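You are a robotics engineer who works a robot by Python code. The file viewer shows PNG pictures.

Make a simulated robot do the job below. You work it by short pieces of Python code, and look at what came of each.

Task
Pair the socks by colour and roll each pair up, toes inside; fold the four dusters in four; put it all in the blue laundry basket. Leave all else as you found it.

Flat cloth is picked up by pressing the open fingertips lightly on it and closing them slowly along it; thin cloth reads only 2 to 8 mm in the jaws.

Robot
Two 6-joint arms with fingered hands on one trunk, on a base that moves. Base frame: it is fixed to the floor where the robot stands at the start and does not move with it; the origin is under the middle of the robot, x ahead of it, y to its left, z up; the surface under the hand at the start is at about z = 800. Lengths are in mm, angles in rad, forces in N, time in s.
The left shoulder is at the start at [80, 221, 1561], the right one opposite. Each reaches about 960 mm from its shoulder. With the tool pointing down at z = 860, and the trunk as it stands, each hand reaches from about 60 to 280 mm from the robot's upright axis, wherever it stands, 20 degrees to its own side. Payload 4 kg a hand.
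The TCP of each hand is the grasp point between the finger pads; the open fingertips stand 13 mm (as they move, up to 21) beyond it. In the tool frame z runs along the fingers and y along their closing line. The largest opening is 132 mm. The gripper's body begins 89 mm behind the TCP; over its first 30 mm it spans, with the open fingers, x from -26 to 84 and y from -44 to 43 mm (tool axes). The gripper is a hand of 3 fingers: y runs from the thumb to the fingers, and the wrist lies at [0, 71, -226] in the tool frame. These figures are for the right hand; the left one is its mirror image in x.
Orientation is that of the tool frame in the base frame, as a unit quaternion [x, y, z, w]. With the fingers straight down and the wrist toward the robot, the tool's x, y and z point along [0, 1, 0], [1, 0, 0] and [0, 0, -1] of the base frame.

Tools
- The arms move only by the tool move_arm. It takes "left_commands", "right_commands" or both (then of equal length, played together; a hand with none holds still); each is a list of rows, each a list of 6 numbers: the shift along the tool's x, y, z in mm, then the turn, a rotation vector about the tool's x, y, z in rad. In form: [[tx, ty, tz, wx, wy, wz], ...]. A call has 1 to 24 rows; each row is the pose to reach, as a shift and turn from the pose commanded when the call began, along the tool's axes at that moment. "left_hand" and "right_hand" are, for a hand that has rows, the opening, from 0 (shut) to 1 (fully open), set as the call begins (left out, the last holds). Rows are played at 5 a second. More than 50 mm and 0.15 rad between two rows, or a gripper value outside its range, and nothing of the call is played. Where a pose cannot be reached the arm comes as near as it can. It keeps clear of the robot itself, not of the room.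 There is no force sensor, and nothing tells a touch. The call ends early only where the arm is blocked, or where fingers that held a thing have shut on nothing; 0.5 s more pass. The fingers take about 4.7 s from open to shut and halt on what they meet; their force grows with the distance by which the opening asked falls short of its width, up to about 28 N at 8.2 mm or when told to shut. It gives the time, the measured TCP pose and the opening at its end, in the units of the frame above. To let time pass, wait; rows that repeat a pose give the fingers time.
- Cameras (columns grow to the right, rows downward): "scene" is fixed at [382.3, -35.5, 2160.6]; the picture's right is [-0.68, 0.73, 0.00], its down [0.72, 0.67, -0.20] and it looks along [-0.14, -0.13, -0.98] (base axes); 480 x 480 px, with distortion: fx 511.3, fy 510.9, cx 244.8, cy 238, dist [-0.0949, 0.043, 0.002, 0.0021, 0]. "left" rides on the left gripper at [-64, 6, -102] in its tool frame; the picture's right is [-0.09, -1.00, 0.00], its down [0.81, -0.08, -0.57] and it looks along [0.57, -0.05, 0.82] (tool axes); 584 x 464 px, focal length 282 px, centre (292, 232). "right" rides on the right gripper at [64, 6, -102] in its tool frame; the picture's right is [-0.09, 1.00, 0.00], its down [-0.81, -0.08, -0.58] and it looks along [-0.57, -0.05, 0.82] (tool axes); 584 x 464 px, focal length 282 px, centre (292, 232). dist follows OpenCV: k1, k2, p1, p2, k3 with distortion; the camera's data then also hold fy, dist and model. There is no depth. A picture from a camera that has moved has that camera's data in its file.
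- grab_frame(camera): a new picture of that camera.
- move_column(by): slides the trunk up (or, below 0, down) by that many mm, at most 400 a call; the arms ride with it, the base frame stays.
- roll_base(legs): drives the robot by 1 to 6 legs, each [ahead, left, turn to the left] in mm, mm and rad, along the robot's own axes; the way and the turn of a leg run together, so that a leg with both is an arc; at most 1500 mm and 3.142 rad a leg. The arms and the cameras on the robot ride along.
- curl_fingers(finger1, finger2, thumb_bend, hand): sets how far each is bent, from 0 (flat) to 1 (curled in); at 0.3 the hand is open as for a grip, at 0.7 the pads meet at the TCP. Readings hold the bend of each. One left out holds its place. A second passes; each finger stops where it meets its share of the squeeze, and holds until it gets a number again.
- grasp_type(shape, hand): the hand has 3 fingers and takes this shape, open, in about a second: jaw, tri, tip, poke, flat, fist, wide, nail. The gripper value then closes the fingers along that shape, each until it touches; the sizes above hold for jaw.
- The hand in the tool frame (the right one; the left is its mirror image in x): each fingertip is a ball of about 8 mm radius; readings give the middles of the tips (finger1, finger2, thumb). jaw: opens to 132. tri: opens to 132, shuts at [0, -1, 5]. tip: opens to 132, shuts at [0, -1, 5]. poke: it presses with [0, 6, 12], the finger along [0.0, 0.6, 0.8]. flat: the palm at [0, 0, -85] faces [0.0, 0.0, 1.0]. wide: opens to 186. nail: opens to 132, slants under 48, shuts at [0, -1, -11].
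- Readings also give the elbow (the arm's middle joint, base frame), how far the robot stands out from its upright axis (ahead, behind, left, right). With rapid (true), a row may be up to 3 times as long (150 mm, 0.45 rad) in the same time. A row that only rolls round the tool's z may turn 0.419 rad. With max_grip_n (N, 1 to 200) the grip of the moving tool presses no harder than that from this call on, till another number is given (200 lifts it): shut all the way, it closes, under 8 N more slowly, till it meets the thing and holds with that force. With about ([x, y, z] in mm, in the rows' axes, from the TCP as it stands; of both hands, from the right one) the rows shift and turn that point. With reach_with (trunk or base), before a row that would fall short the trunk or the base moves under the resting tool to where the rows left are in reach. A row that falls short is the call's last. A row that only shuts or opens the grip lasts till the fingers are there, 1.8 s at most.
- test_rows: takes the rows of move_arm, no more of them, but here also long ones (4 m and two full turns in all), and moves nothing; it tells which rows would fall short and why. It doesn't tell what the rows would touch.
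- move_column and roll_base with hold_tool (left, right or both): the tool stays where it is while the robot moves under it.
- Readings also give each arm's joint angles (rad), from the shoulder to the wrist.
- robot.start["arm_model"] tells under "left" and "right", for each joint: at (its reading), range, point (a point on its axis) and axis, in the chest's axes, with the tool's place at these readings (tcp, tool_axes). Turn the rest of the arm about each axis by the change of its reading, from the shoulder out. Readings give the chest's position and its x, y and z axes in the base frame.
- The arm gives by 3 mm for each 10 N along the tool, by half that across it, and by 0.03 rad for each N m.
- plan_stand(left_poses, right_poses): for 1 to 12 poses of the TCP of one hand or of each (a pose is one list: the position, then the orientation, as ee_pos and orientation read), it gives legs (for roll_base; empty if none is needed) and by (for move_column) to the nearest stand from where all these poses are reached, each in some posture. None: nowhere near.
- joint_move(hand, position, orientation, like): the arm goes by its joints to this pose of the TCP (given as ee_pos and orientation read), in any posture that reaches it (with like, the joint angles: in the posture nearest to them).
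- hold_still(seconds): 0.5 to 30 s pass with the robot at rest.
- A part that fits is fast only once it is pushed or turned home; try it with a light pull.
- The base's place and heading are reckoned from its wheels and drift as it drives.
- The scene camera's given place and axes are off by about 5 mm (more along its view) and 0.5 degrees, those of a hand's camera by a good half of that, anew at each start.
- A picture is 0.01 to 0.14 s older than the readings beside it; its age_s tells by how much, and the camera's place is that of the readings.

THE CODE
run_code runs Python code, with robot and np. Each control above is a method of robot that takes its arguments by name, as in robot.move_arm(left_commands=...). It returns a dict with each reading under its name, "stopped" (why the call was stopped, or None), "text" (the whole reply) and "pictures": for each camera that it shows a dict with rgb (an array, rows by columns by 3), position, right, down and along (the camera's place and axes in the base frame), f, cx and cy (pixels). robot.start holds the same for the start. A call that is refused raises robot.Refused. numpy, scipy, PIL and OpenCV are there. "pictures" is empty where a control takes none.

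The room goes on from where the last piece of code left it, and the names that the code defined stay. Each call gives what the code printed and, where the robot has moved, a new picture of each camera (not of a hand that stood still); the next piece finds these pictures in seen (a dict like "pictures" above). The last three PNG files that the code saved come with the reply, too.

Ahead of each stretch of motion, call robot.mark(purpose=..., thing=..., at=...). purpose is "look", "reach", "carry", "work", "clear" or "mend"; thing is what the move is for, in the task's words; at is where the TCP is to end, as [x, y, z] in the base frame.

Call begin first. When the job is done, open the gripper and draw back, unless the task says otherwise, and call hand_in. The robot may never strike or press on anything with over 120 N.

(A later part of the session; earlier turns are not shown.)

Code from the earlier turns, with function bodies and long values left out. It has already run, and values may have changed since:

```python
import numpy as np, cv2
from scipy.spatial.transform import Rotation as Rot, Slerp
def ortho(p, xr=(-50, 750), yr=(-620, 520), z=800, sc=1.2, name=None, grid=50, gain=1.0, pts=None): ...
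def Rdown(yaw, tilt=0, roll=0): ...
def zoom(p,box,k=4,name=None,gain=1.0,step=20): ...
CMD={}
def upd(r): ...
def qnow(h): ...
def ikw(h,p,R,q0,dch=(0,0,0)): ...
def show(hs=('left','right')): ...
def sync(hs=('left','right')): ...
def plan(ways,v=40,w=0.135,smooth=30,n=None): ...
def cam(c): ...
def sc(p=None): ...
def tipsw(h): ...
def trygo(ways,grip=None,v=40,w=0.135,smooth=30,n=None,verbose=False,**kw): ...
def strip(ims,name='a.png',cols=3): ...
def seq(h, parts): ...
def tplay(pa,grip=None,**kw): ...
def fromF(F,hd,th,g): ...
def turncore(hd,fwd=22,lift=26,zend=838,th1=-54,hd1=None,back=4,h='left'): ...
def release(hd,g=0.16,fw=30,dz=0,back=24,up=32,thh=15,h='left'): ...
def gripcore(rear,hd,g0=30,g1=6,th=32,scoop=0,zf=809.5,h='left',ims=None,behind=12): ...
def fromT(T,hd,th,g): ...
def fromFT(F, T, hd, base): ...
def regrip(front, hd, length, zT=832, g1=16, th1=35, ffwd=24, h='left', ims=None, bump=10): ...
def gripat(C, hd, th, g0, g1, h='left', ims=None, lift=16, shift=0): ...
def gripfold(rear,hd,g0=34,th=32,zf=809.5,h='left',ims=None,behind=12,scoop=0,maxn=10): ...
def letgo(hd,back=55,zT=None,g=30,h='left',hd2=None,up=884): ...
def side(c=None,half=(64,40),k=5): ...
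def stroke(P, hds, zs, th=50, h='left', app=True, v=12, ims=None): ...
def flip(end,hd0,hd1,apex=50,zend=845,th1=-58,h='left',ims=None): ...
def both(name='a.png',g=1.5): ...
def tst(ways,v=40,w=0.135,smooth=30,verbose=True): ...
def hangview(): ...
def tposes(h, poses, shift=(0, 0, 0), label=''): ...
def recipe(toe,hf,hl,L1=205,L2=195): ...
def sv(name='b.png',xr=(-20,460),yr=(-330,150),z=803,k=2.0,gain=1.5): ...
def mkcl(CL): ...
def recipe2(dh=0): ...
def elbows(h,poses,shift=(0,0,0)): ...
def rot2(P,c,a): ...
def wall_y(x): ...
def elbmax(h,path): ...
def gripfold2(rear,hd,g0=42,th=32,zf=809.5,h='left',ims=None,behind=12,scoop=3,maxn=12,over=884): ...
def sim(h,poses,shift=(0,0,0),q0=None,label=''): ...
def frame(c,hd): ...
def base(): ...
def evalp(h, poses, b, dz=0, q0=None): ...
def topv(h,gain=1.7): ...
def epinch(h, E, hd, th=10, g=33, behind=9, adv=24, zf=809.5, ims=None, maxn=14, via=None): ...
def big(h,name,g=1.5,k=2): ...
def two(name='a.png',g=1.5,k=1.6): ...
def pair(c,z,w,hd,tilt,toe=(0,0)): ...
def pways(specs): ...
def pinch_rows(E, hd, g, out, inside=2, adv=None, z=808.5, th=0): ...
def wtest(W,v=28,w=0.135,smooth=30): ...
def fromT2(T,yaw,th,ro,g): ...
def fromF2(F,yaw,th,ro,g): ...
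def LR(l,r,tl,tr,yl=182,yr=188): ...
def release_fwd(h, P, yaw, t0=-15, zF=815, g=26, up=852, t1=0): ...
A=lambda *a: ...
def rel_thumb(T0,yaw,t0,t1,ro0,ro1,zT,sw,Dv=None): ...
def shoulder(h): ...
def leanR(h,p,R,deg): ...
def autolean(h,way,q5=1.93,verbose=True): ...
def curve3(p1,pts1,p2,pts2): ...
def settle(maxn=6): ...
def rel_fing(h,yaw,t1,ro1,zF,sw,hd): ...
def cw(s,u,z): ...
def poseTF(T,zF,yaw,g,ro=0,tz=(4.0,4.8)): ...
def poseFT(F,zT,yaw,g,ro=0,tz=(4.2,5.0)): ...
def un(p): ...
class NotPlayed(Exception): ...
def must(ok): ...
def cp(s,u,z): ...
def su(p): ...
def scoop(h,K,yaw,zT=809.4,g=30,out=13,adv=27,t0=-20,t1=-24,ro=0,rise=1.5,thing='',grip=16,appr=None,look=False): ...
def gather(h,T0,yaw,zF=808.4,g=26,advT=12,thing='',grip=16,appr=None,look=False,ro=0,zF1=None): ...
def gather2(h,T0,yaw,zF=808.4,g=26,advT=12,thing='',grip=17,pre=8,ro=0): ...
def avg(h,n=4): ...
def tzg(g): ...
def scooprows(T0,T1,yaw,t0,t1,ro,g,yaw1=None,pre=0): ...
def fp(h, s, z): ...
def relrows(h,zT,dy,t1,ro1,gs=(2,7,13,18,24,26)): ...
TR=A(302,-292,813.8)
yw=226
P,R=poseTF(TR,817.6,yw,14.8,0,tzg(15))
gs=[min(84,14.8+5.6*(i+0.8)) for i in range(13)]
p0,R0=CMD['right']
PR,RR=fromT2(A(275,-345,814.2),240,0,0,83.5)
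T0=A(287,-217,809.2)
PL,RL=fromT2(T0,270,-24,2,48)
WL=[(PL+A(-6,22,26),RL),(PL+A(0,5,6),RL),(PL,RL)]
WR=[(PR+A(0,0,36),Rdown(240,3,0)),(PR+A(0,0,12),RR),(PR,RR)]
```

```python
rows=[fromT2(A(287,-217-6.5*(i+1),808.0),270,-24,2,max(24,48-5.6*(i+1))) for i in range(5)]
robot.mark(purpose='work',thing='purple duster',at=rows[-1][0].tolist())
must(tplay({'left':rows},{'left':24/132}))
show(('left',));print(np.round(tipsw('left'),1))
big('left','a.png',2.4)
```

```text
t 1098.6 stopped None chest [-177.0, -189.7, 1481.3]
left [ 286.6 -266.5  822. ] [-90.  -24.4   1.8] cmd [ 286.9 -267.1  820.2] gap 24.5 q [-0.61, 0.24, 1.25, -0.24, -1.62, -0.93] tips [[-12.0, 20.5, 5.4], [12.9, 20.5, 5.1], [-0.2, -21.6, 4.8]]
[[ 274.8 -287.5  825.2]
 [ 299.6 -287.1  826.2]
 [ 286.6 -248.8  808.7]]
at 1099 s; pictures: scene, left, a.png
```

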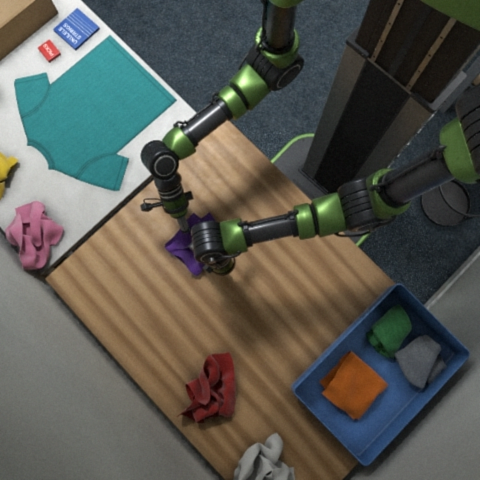

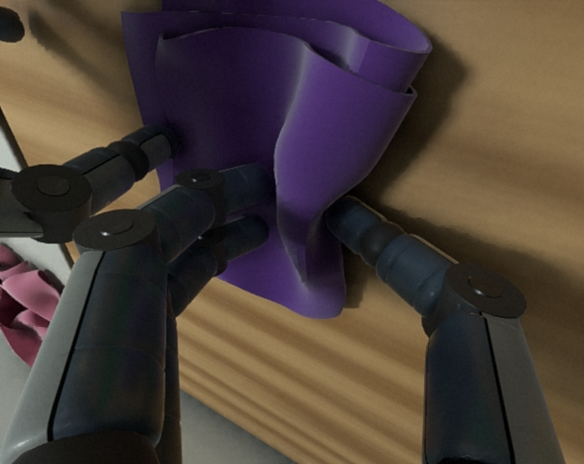

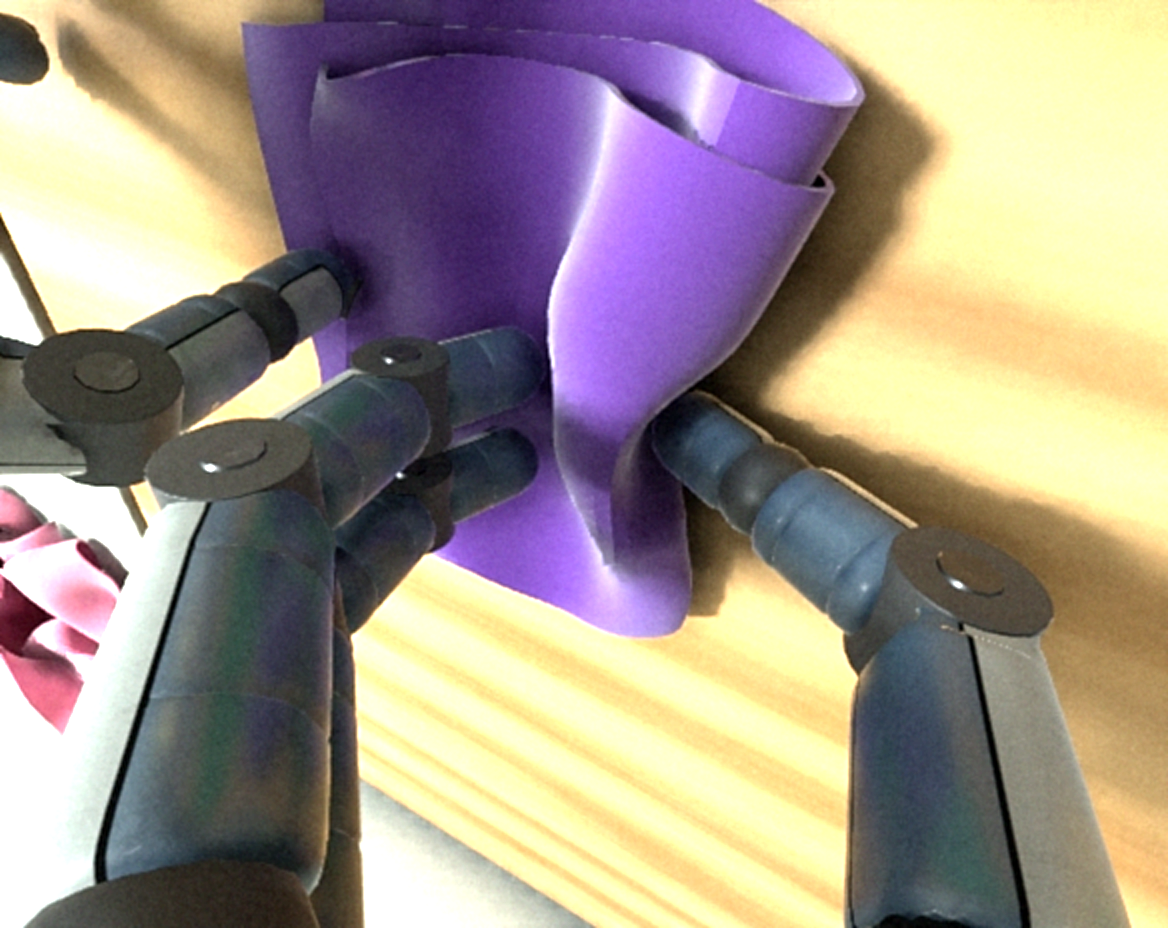

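```python
rows=scooprows(A(287,-249.5,808.0),A(287,-262,809.5),270,-24,-24,2,24.5)
robot.mark(purpose='work',thing='purple duster',at=rows[-1][0].tolist())
must(tplay({'left':rows},{'left':0},max_grip_n=20))
show(('left',));print(np.round(tipsw('left'),1))
i0=zoom(cam('left'),(100,0,460,340),2.6,gain=2.6,step=0) if False else cv2.resize(zoom(cam('left'),(100,0,460,340),3,gain=2.6,step=0),(936,884))
p0,R0=CMD['left'];pr0,Rr0=CMD['right']
robot.mark(purpose='carry',thing='purple duster',at=(p0+A(0,0,34)).tolist())
rr=plan({'right':[(pr0+A(0,-2,25),Rr0),(pr0+A(-10,-25,60),Rr0)]},n=7,smooth=12)['right']
rl=[(p0,R0)]*2+[(p0+A(0,-1.0*k,7*k),R0) for k in range(1,6)]
must(tplay({'left':rl,'right':rr}))
show(('left',))
i1=cv2.resize(zoom(cam('left'),(100,0,460,340),3,gain=2.6,step=0),(936,884))
strip([i0,i1],'p.png',2)
```

```text
t 1100.5 stopped None chest [-176.9, -189.6, 1481.2]
left [ 286.7 -267.3  818.6] [-90.  -24.5   1.8] cmd [ 286.9 -267.2  816.2] gap 0.0 q [-0.62, 0.24, 1.23, -0.23, -1.61, -0.92] tips [[-11.0, 6.1, 5.8], [12.1, 8.7, 5.8], [0.0, -9.2, 4.8]]
[[ 275.9 -275.4  815.5]
 [ 299.  -277.5  817.3]
 [ 286.9 -260.9  810.4]]
t 1102.5 stopped None chest [-176.8, -189.9, 1481.2]
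left [ 286.9 -272.4  852.8] [-90.  -24.5   1.8] cmd [ 286.9 -272.2  851.2] gap 0.0 q [-0.62, 0.23, 1.34, -0.24, -1.71, -0.94] tips [[-11.0, 6.1, 5.8], [12.1, 8.7, 5.8], [0.0, -9.2, 4.8]]
at 1103 s; pictures: scene, right, left, p.png
```

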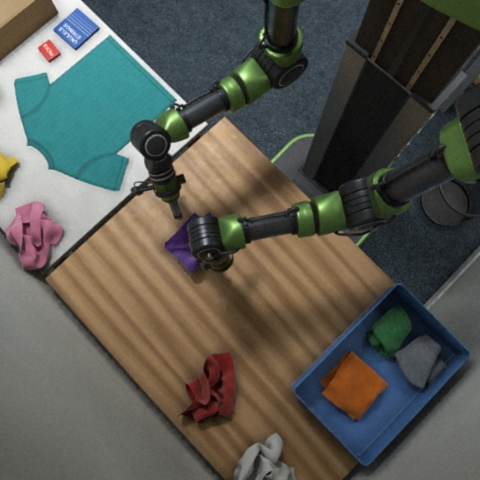

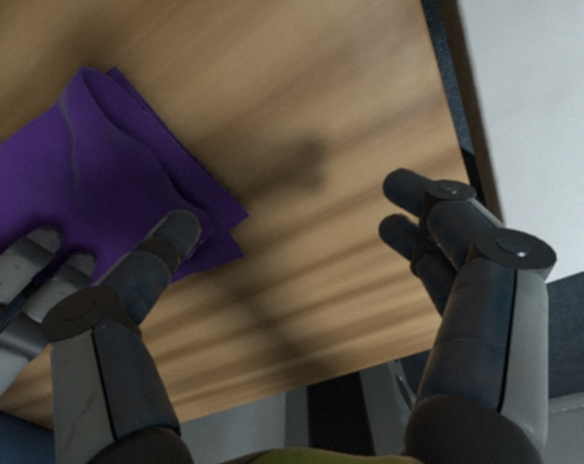

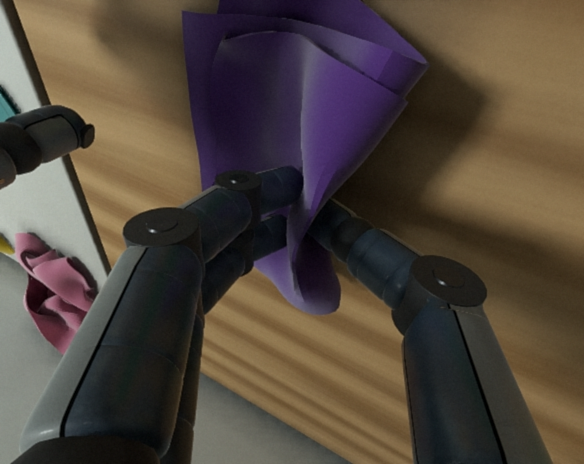

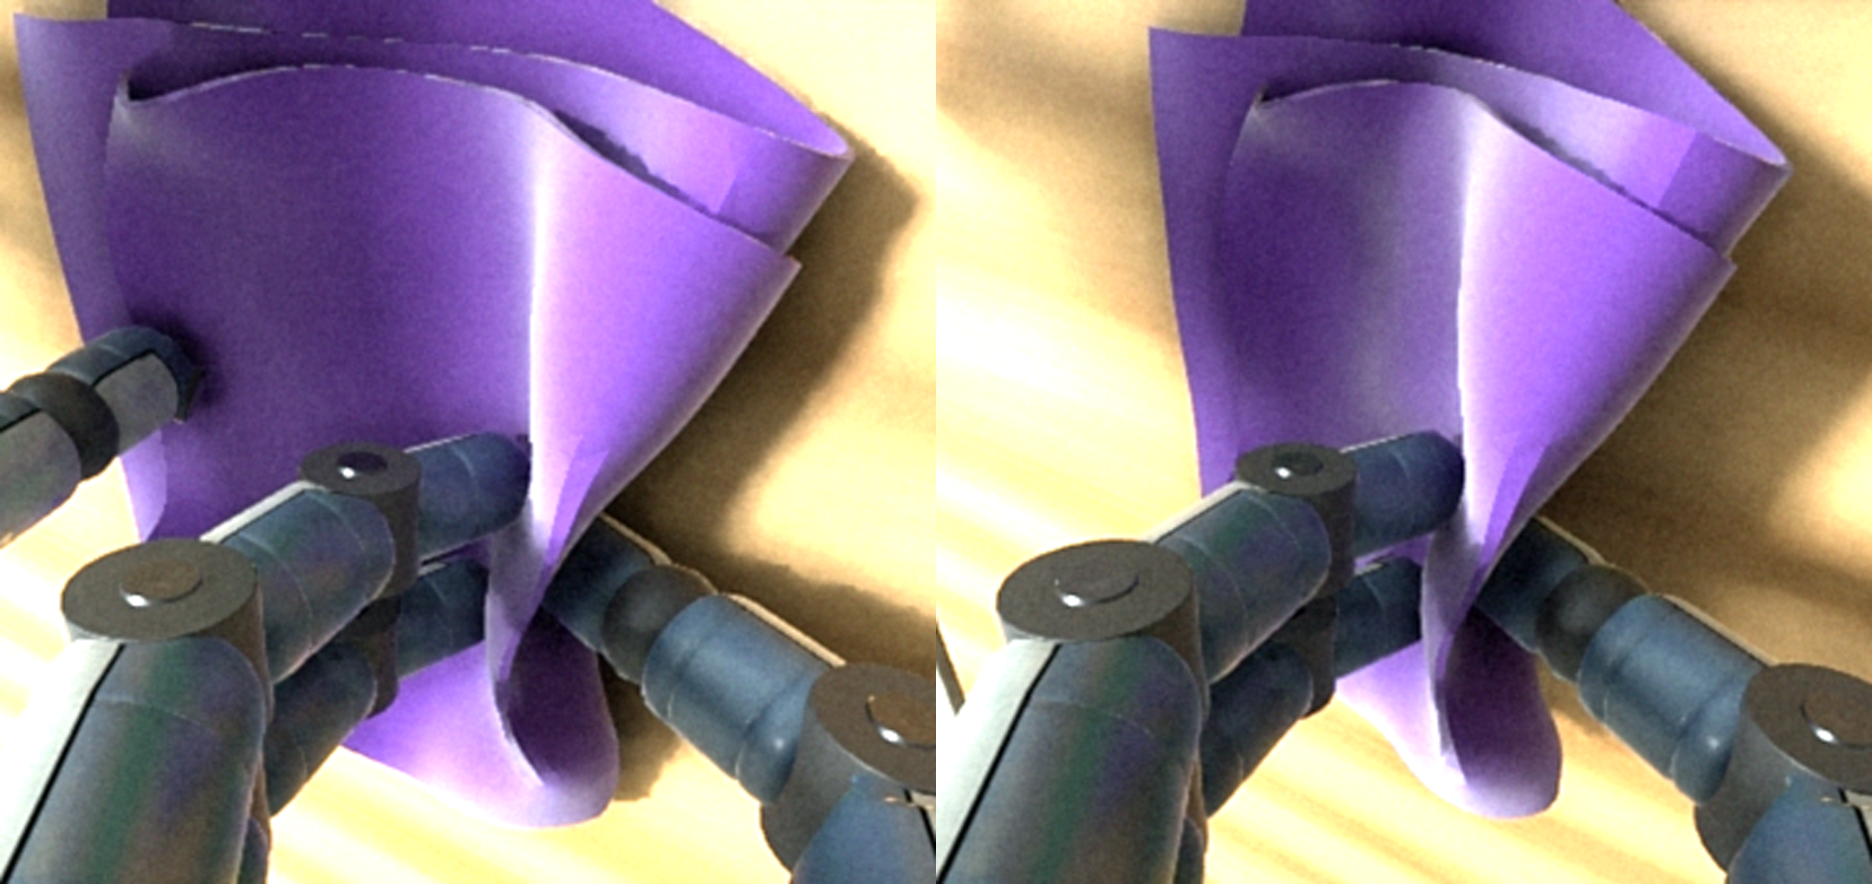

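```python
p0,R0=CMD['left']
robot.mark(purpose='carry',thing='purple duster',at=[287,-285,960])
must(trygo({'left':[(A(287,-290,890),Rdown(270,-28,2)),(A(287,-300,925),Rdown(270,-32,4)),(A(287,-285,965),Rdown(270,-34,8))]},v=18,smooth=20))
show(('left',))
two('g.png',2.0,1.5)
```

```text
t 1104.7 stopped None chest [-177.0, -189.8, 1481.2]
left [ 286.9 -283.9  966.6] [-89.9 -34.7   7.9] cmd [ 287. -285.  965.] gap 0.0 q [-0.6, 0.15, 1.75, -0.15, -1.87, -0.92] tips [[-11.0, 6.1, 5.8], [12.1, 8.7, 5.8], [0.0, -9.2, 4.8]]
at 1105 s; pictures: scene, left, g.png
```

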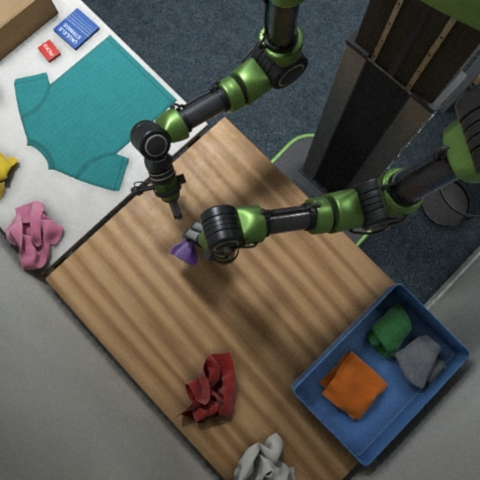

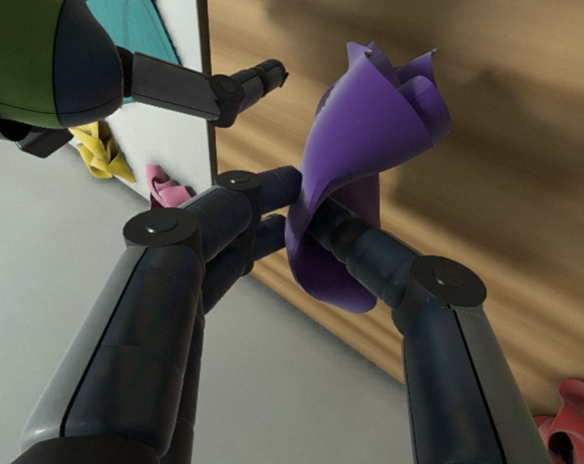

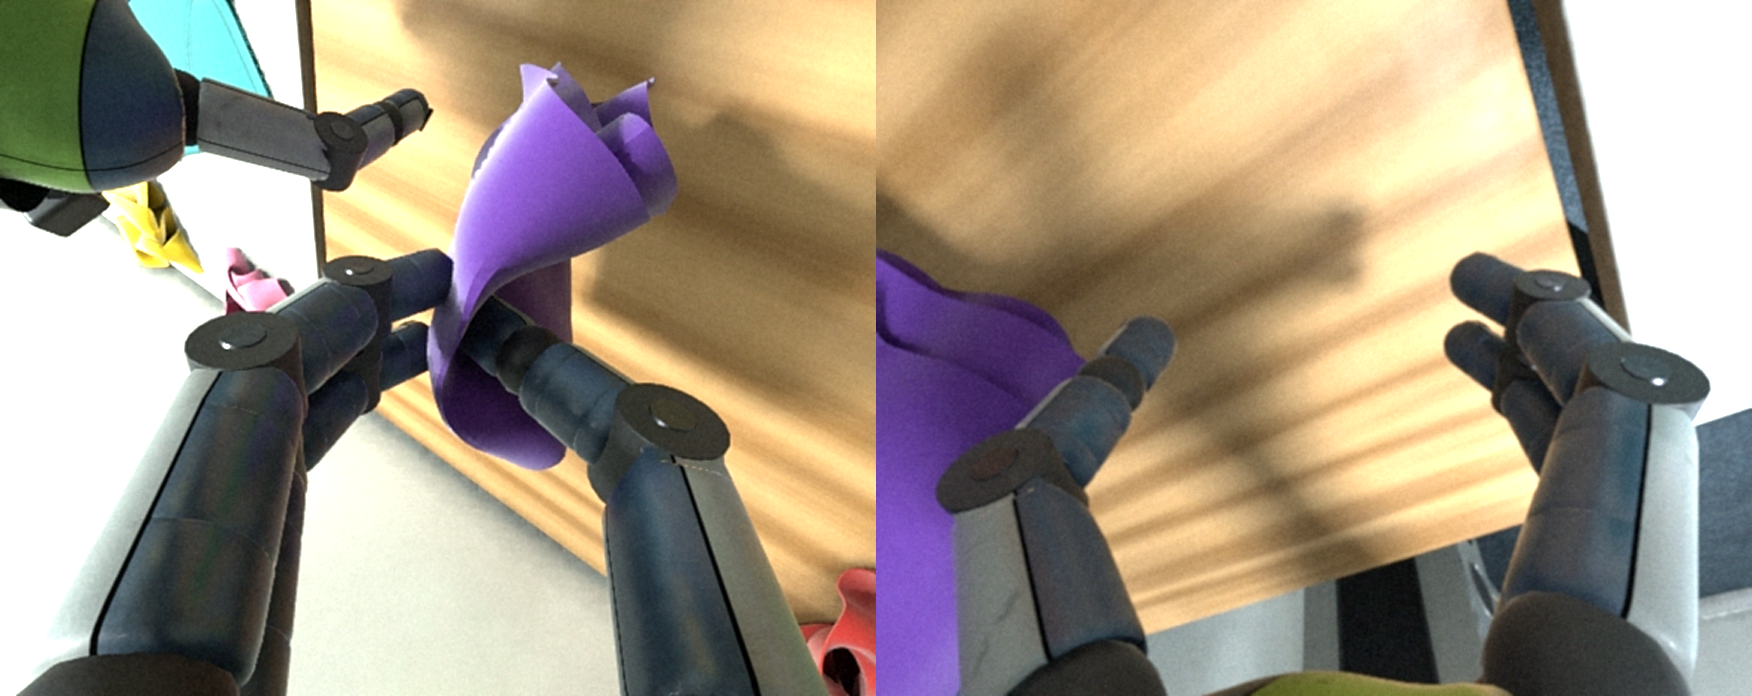

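```python
way=[(A(287,-200,1015),Rdown(268,-34,12)),(A(287,-60,1045),Rdown(266,-34,14)),(A(287,100,1048),Rdown(264,-34,14)),(A(286,190,1035),Rdown(264,-34,12)),(A(284,208,985),Rdown(264,-32,8)),(A(282,208,958),Rdown(264,-32,6))]
way=autolean('left',way)
ok=wtest({'left':way},v=40)
if ok:
    robot.mark(purpose='carry',thing='purple duster',at=way[-1][0].tolist())
    must(trygo({'left':way},v=36))
    show(('left',));big('left','a.png',2.0);sv('b.png',xr=(0,420),yr=(100,420),z=815,k=2.4,gain=1.6)
```

```text
left leans [2, 4, 2, 0, 0, 0] [[-93.2, -35.0, 14.1], [-96.7, -34.6, 18.8], [-97.3, -33.4, 16.3], [-96.0, -34.0, 12.0], [-96.0, -32.0, 8.0], [-96.0, -32.0, 6.0]]
left n 16 err 0.0@5 margin 0.09 dq 0.11 step 38 0.053 zmin 958 wrist xmax 265 ymax 269 zmin 1186 qend [0.58, 0.16, 1.72, -0.06, -1.73, -2.2]
    ['every row is in reach'] (77, array([ -18.,   85., 1117.]))
t 1109.4 stopped None chest [-176.9, -188.2, 1481.2]
left [281.8 209.8 954.5] [-95.9 -32.7   5.9] cmd [282. 208. 958.] gap 0.0 q [0.6, 0.16, 1.71, -0.05, -1.73, -2.21] tips [[-11.0, 6.1, 5.8], [12.1, 8.7, 5.8], [0.0, -9.2, 4.8]]
at 1109 s; pictures: scene, left, a.png, b.png
```

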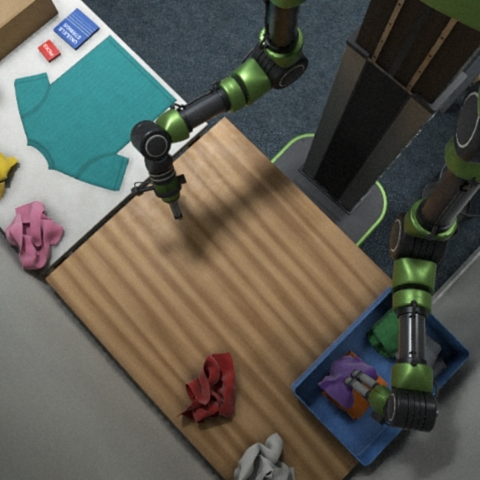

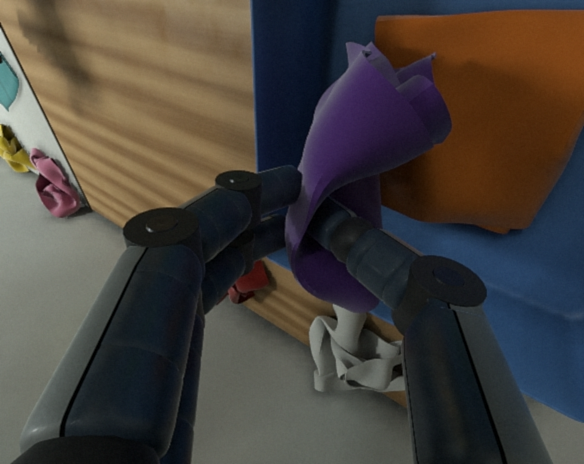

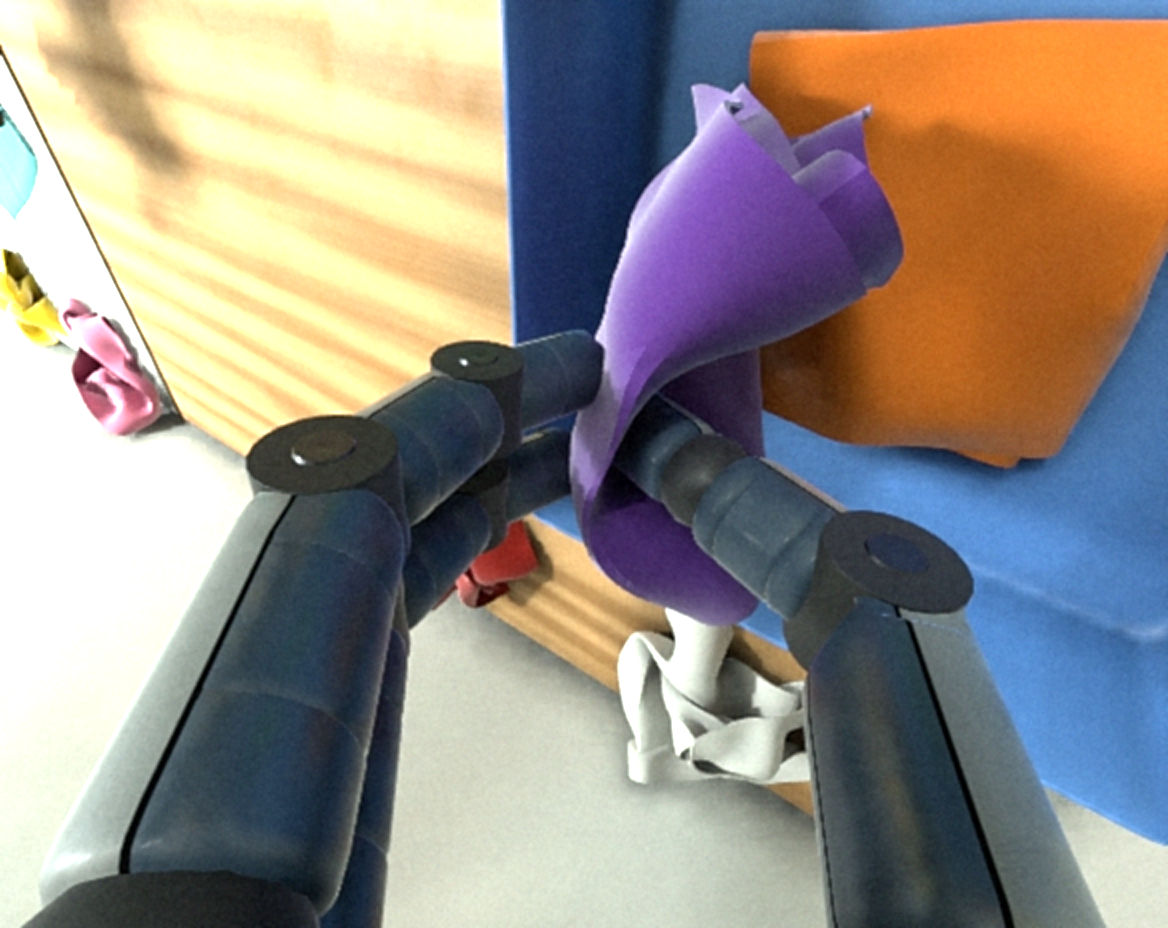

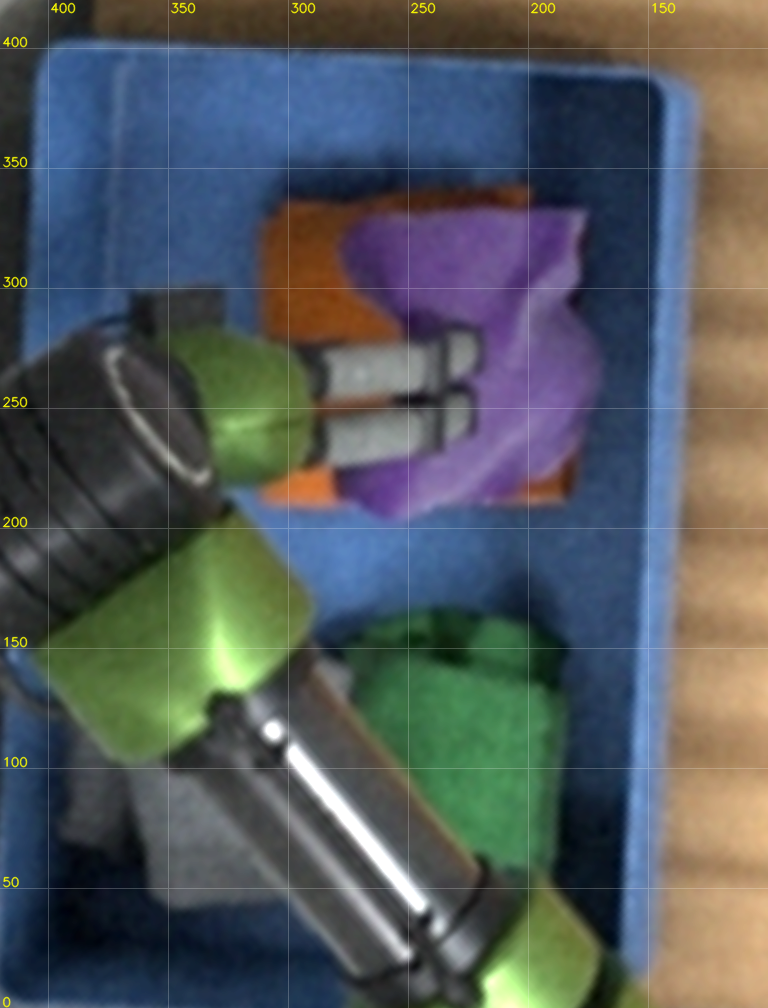

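```python
way=[(A(282,214,932),Rdown(265,-32,6)),(A(283,238,905),Rdown(266,-30,5)),(A(284,268,876),Rdown(267,-25,3)),(A(284,290,853),Rdown(268,-20,2))]
ok=wtest({'left':way},v=16)
if ok:
    robot.mark(purpose='carry',thing='purple duster',at=way[-1][0].tolist())
    must(trygo({'left':way},v=16))
    show(('left',));print(np.round(tipsw('left'),1));big('left','a.png',2.0);sv('b.png',xr=(0,420),yr=(100,420),z=825,k=2.4,gain=1.6)
```

```text
left n 10 err 0.1@9 margin 0.30 dq 0.05 step 15 0.042 zmin 853 wrist xmax 277 ymax 301 zmin 1089 qend [0.62, 0.22, 1.36, -0.27, -1.35, -2.18]
    ['every row is in reach'] (44, array([  -3.,  103., 1123.]))
t 1112.0 stopped None chest [-176.9, -188.1, 1481.3]
left [283.7 290.2 848.8] [-92.1 -20.8   1.9] cmd [284. 290. 853.] gap 0.0 q [0.64, 0.22, 1.35, -0.25, -1.34, -2.19] tips [[-11.0, 6.1, 5.8], [12.1, 8.7, 5.8], [-0.1, -7.5, 4.0]]
[[272.6 282.7 845.2]
 [295.6 279.7 846.9]
 [283.9 295.8 842.4]]
at 1112 s; pictures: scene, left, a.png, b.png
```

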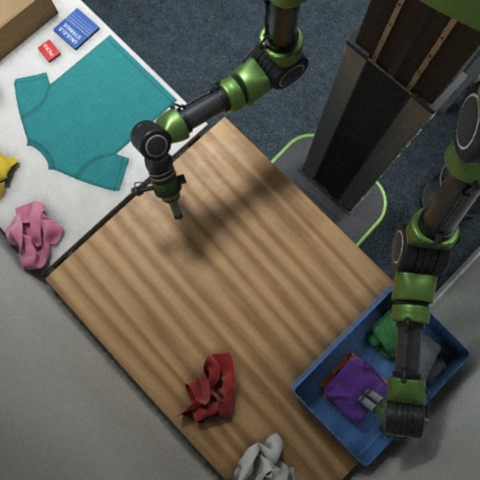

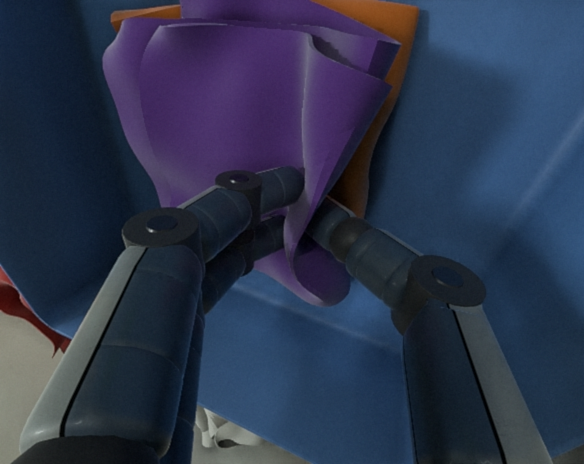

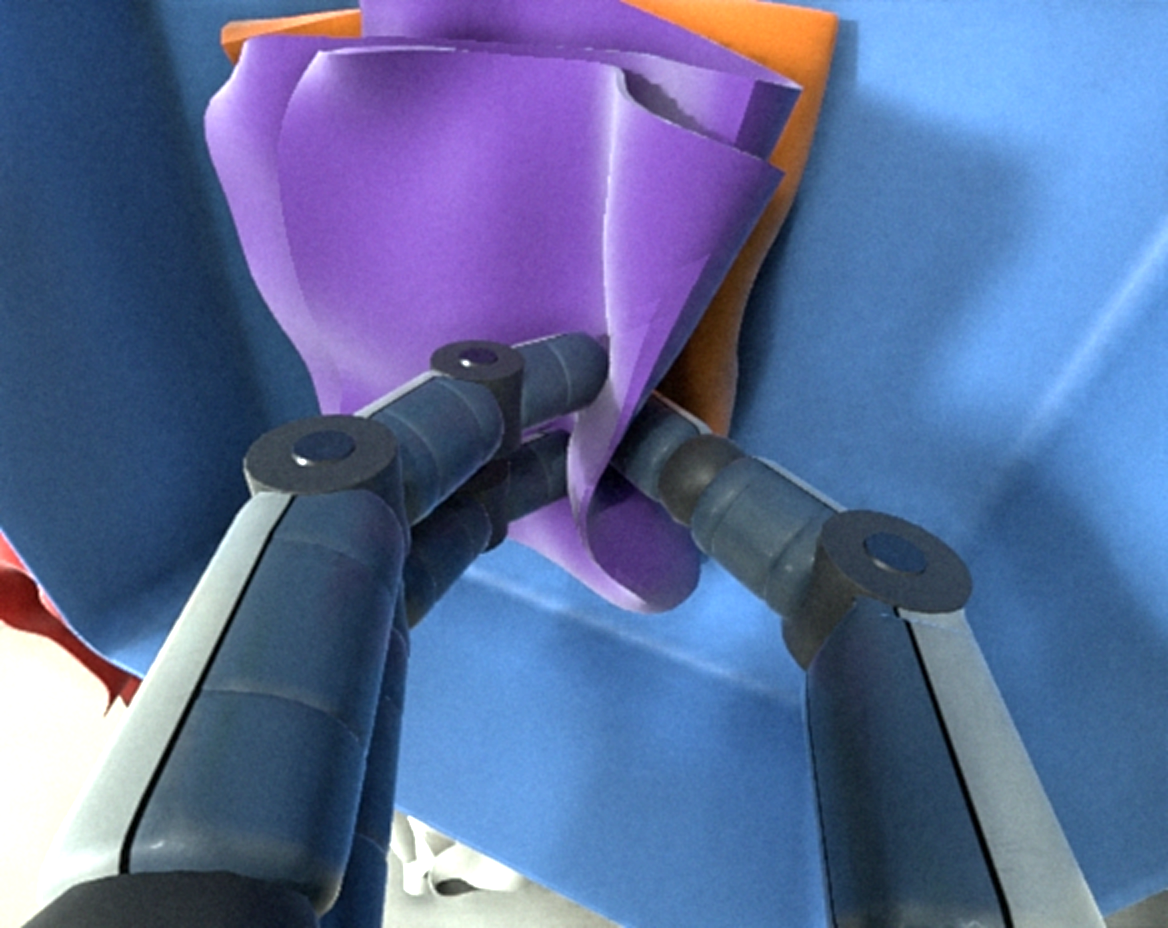

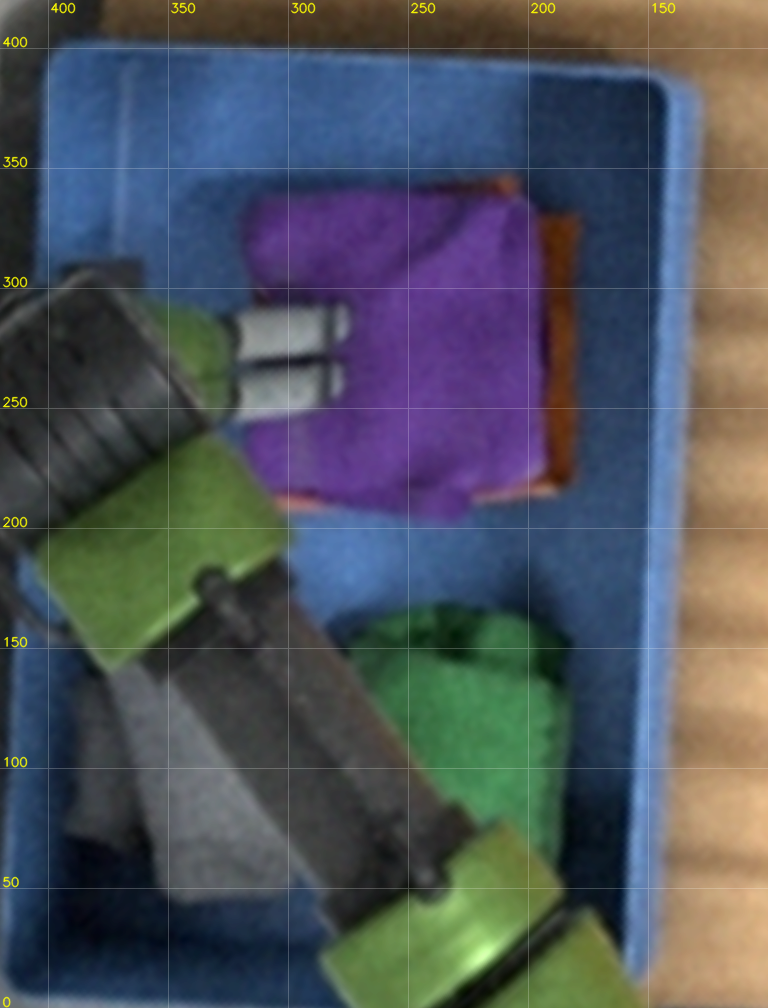

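```python
P,R=CMD['left'];F0=P+R@A(0,7,5);print(F0)
rows=[(P+A(0,2,-6),R)]
sw=[(1,-8,4,-19),(2,-10,10,-15),(3,-11,15,-11),(4,-12,21,-8),(5,-13,26,-5),(6,-14,32,-3),(8,-15,36,-1),(10,-16,36,0)]
rows+=[fromF2(F0+A(0,dy,dz),268,t,1,g) for dy,dz,g,t in sw]
p,R=rows[-1]
rows+=[(p+A(0,0,10),R),(p+A(0,-4,28),Rdown(268,-3,1)),(p+A(0,-14,55),Rdown(268,-7,2))]
robot.mark(purpose='clear',thing='purple duster',at=rows[-1][0].tolist())
print(max(p[1] for p,R in rows))
must(tplay({'left':rows},{'left':36/132}))
show(('left',));big('left','a.png',2.0);sv('b.png',xr=(0,420),yr=(100,420),z=825,k=2.4,gain=1.6)
```

```text
[283.88518229 281.71205097 850.69854008]
317.6992578742037
t 1115.1 stopped None chest [-177.0, -188.2, 1481.2]
left [285.  303.7 890. ] [-92.   -7.7   2. ] cmd [284.7 303.7 894.7] gap 36.0 q [0.56, 0.15, 1.55, -0.45, -1.36, -2.13] tips [[-11.6, 25.7, 4.8], [12.2, 26.1, 4.8], [0.0, -27.9, 4.5]]
at 1115 s; pictures: scene, left, a.png, b.png
```

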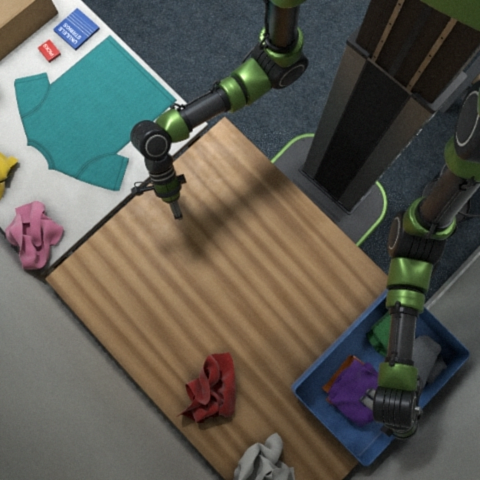

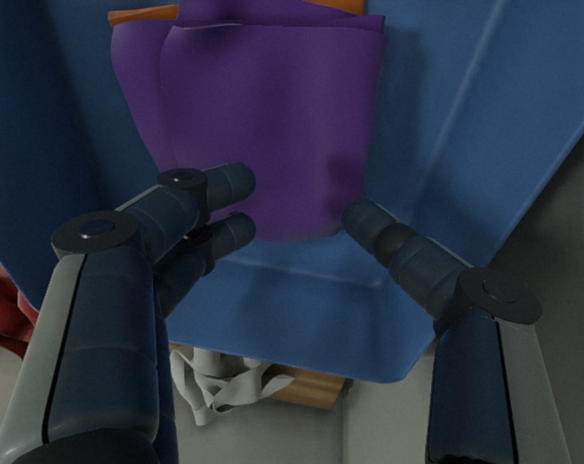

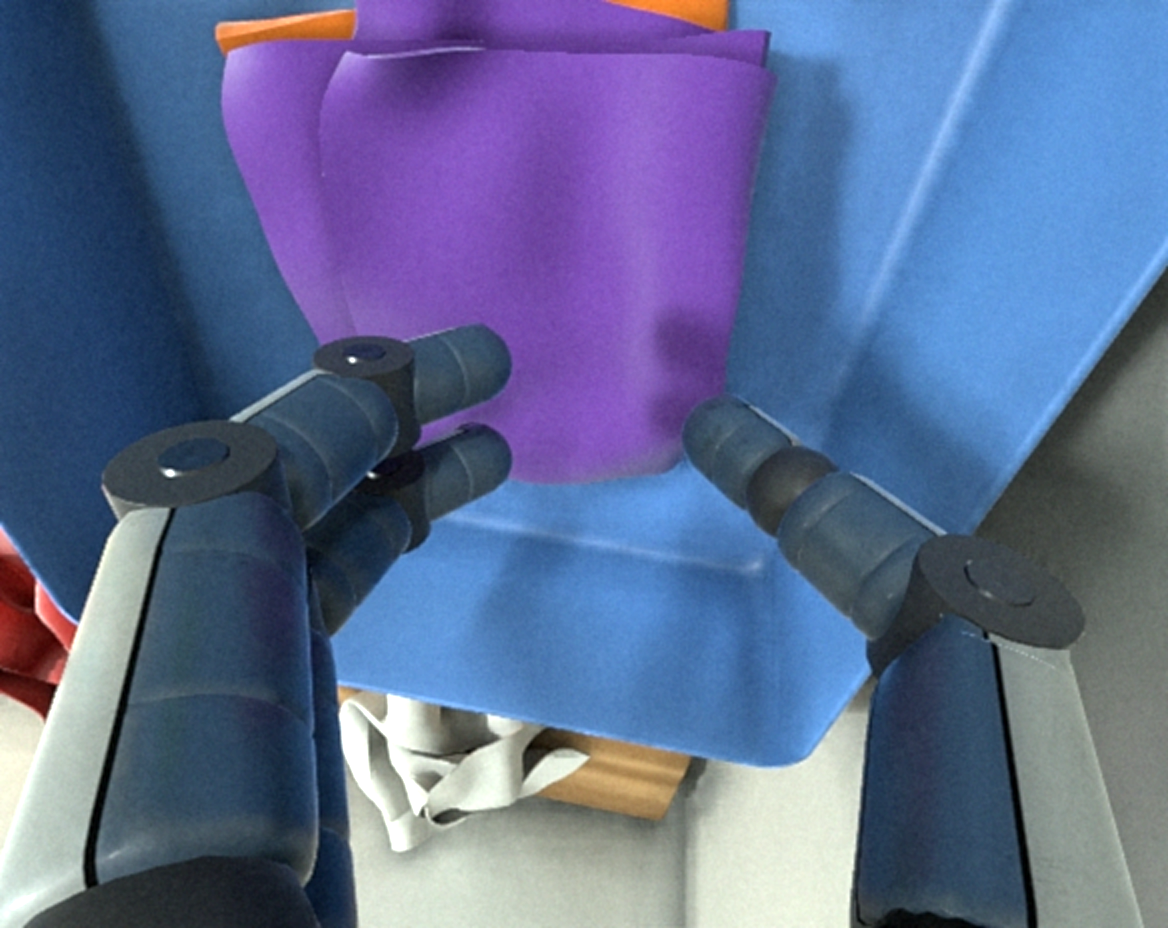

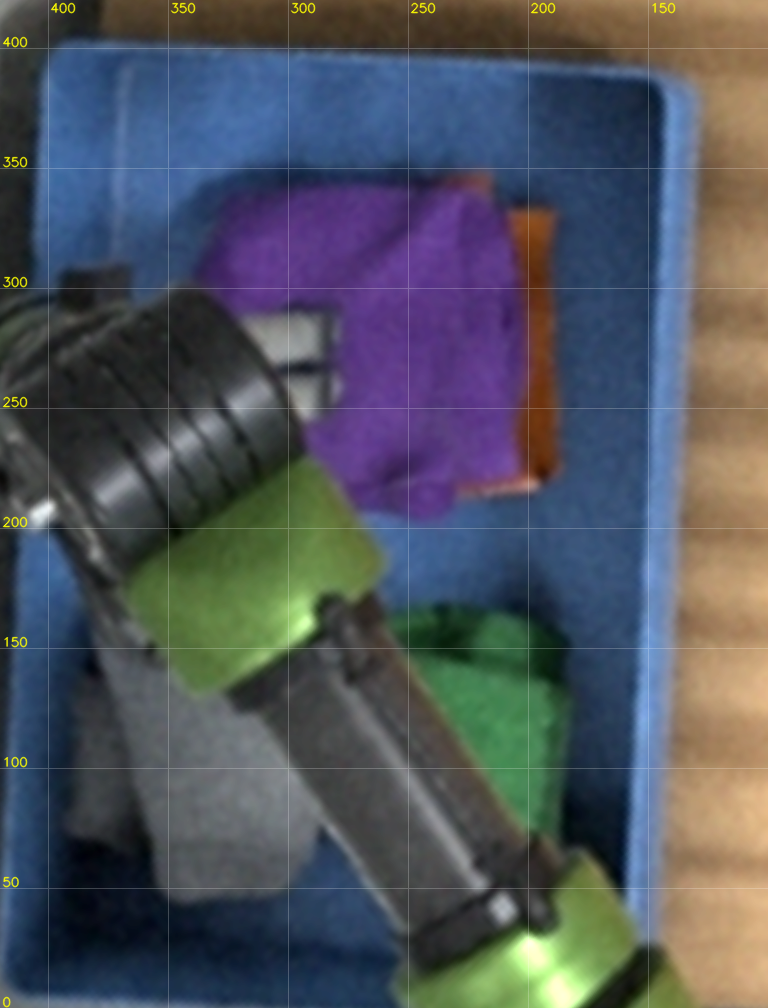

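```python
def avgs(n=6):
    ps=[sc() for i in range(n)];p=dict(ps[-1]);p['rgb']=np.mean([q['rgb'].astype(float) for q in ps],0).astype(np.uint8);return p
ortho(avgs(),xr=(390,670),yr=(-130,130),z=805,sc=3.6,grid=20,gain=1.7,name='b.png')
for yaw,t,ro in [(315,-5,0),(305,-5,0),(305,-5,10),(300,-10,8),(290,-5,0)]:
    R=Rdown(yaw,t,ro);q=qnow('left')
    for f in np.linspace(0,1,8):
        p=CMD['left'][0]*(1-f)+A(447,-38,814)*f
        Ri=CMD['left'][1]@Rot.from_rotvec(Rot.from_matrix(CMD['left'][1].T@R).as_rotvec()*f).as_matrix()
        q,e=ikw('left',p,Ri,q)
    print(yaw,t,ro,round(e,1),np.round(q,2))
```

```text
315 -5 0 18.5 [-0.18  0.92  0.03 -0.33 -1.48 -0.48]
305 -5 0 15.1 [-0.19  0.86  0.14 -0.41 -1.48 -0.63]
305 -5 10 0.1 [-0.24  0.66  0.52 -0.5  -1.58 -0.55]
300 -10 8 0.0 [-0.2   0.56  0.71 -0.46 -1.56 -0.7 ]
290 -5 0 1.8 [-0.2   0.82  0.21 -0.52 -1.41 -0.83]
at 1115 s; pictures: b.png
```

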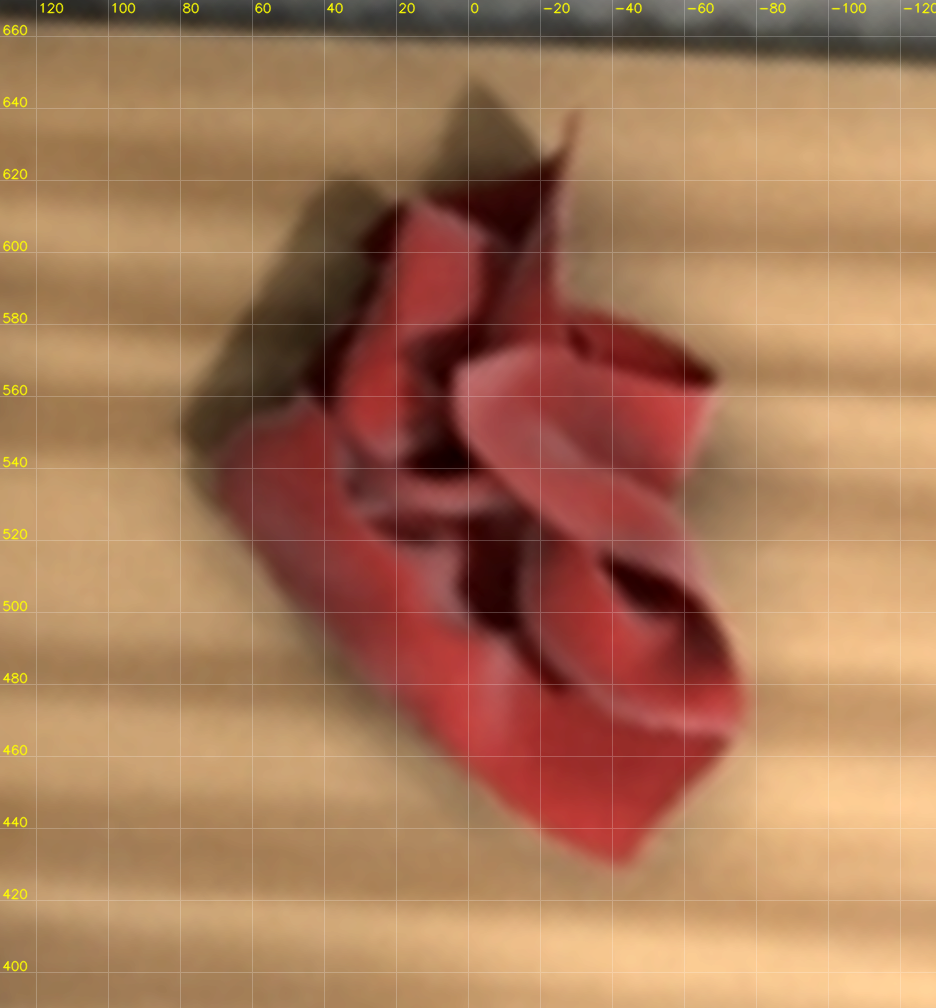

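```python
WL=[(A(287,285,945),Rdown(270,-14,4)),(A(310,190,975),Rdown(278,-18,8)),(A(385,40,965),Rdown(292,-16,10)),(A(425,-25,935),Rdown(302,-12,8))]
p0,R0=CMD['right']
WR=[(A(245,-410,915),Rdown(232,0,0)),(A(240,-400,960),Rdown(220,0,0))]
ok=wtest({'left':WL,'right':WR},v=40)
if ok:
    robot.mark(purpose='reach',thing='red duster',at=[425,-25,865])
    must(trygo({'left':WL,'right':WR},{'left':22/132,'right':22/132},v=40))
    upd(robot.move_column(by=-70));sync();show()
    big('left','a.png',1.6)
```

```text
left n 12 err 0.0@10 margin 0.04 dq 0.15 step 36 0.088 zmin 915 wrist xmax 410 ymax 265 zmin 1149 qend [-0.18, 0.38, 1.36, -0.47, -1.97, -0.9]
right n 12 err 0.2@10 margin 0.44 dq 0.04 step 8 0.032 zmin 883 wrist xmax 204 ymax -445 zmin 1109 qend [0.12, -0.22, 2.13, 0.5, -1.41, 2.36]
    ['every row is in reach'] (80, array([ -17.,   85., 1117.]))
t 1120.1 stopped None chest [-176.3, -189.2, 1410.9]
left [425.  -24.3 864.6] [-58.  -12.5   7.4] cmd [425.  -24.3 864.6] gap 22.0 q [-0.17, 0.37, 1.38, -0.46, -1.97, -0.92] tips [[-12.1, 18.9, 4.9], [12.9, 18.9, 5.2], [0.0, -19.8, 3.5]]
right [ 241.5 -403.6  891.2] [-139.2    0.3    0. ] cmd [ 241.5 -403.6  891.2] gap 22.5 q [0.13, -0.22, 2.14, 0.52, -1.43, 2.34] tips [[12.1, 18.9, 4.9], [-12.0, 18.5, 4.9], [0.5, -20.0, 3.7]]
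at 1120 s; pictures: scene, right, left, a.png
```

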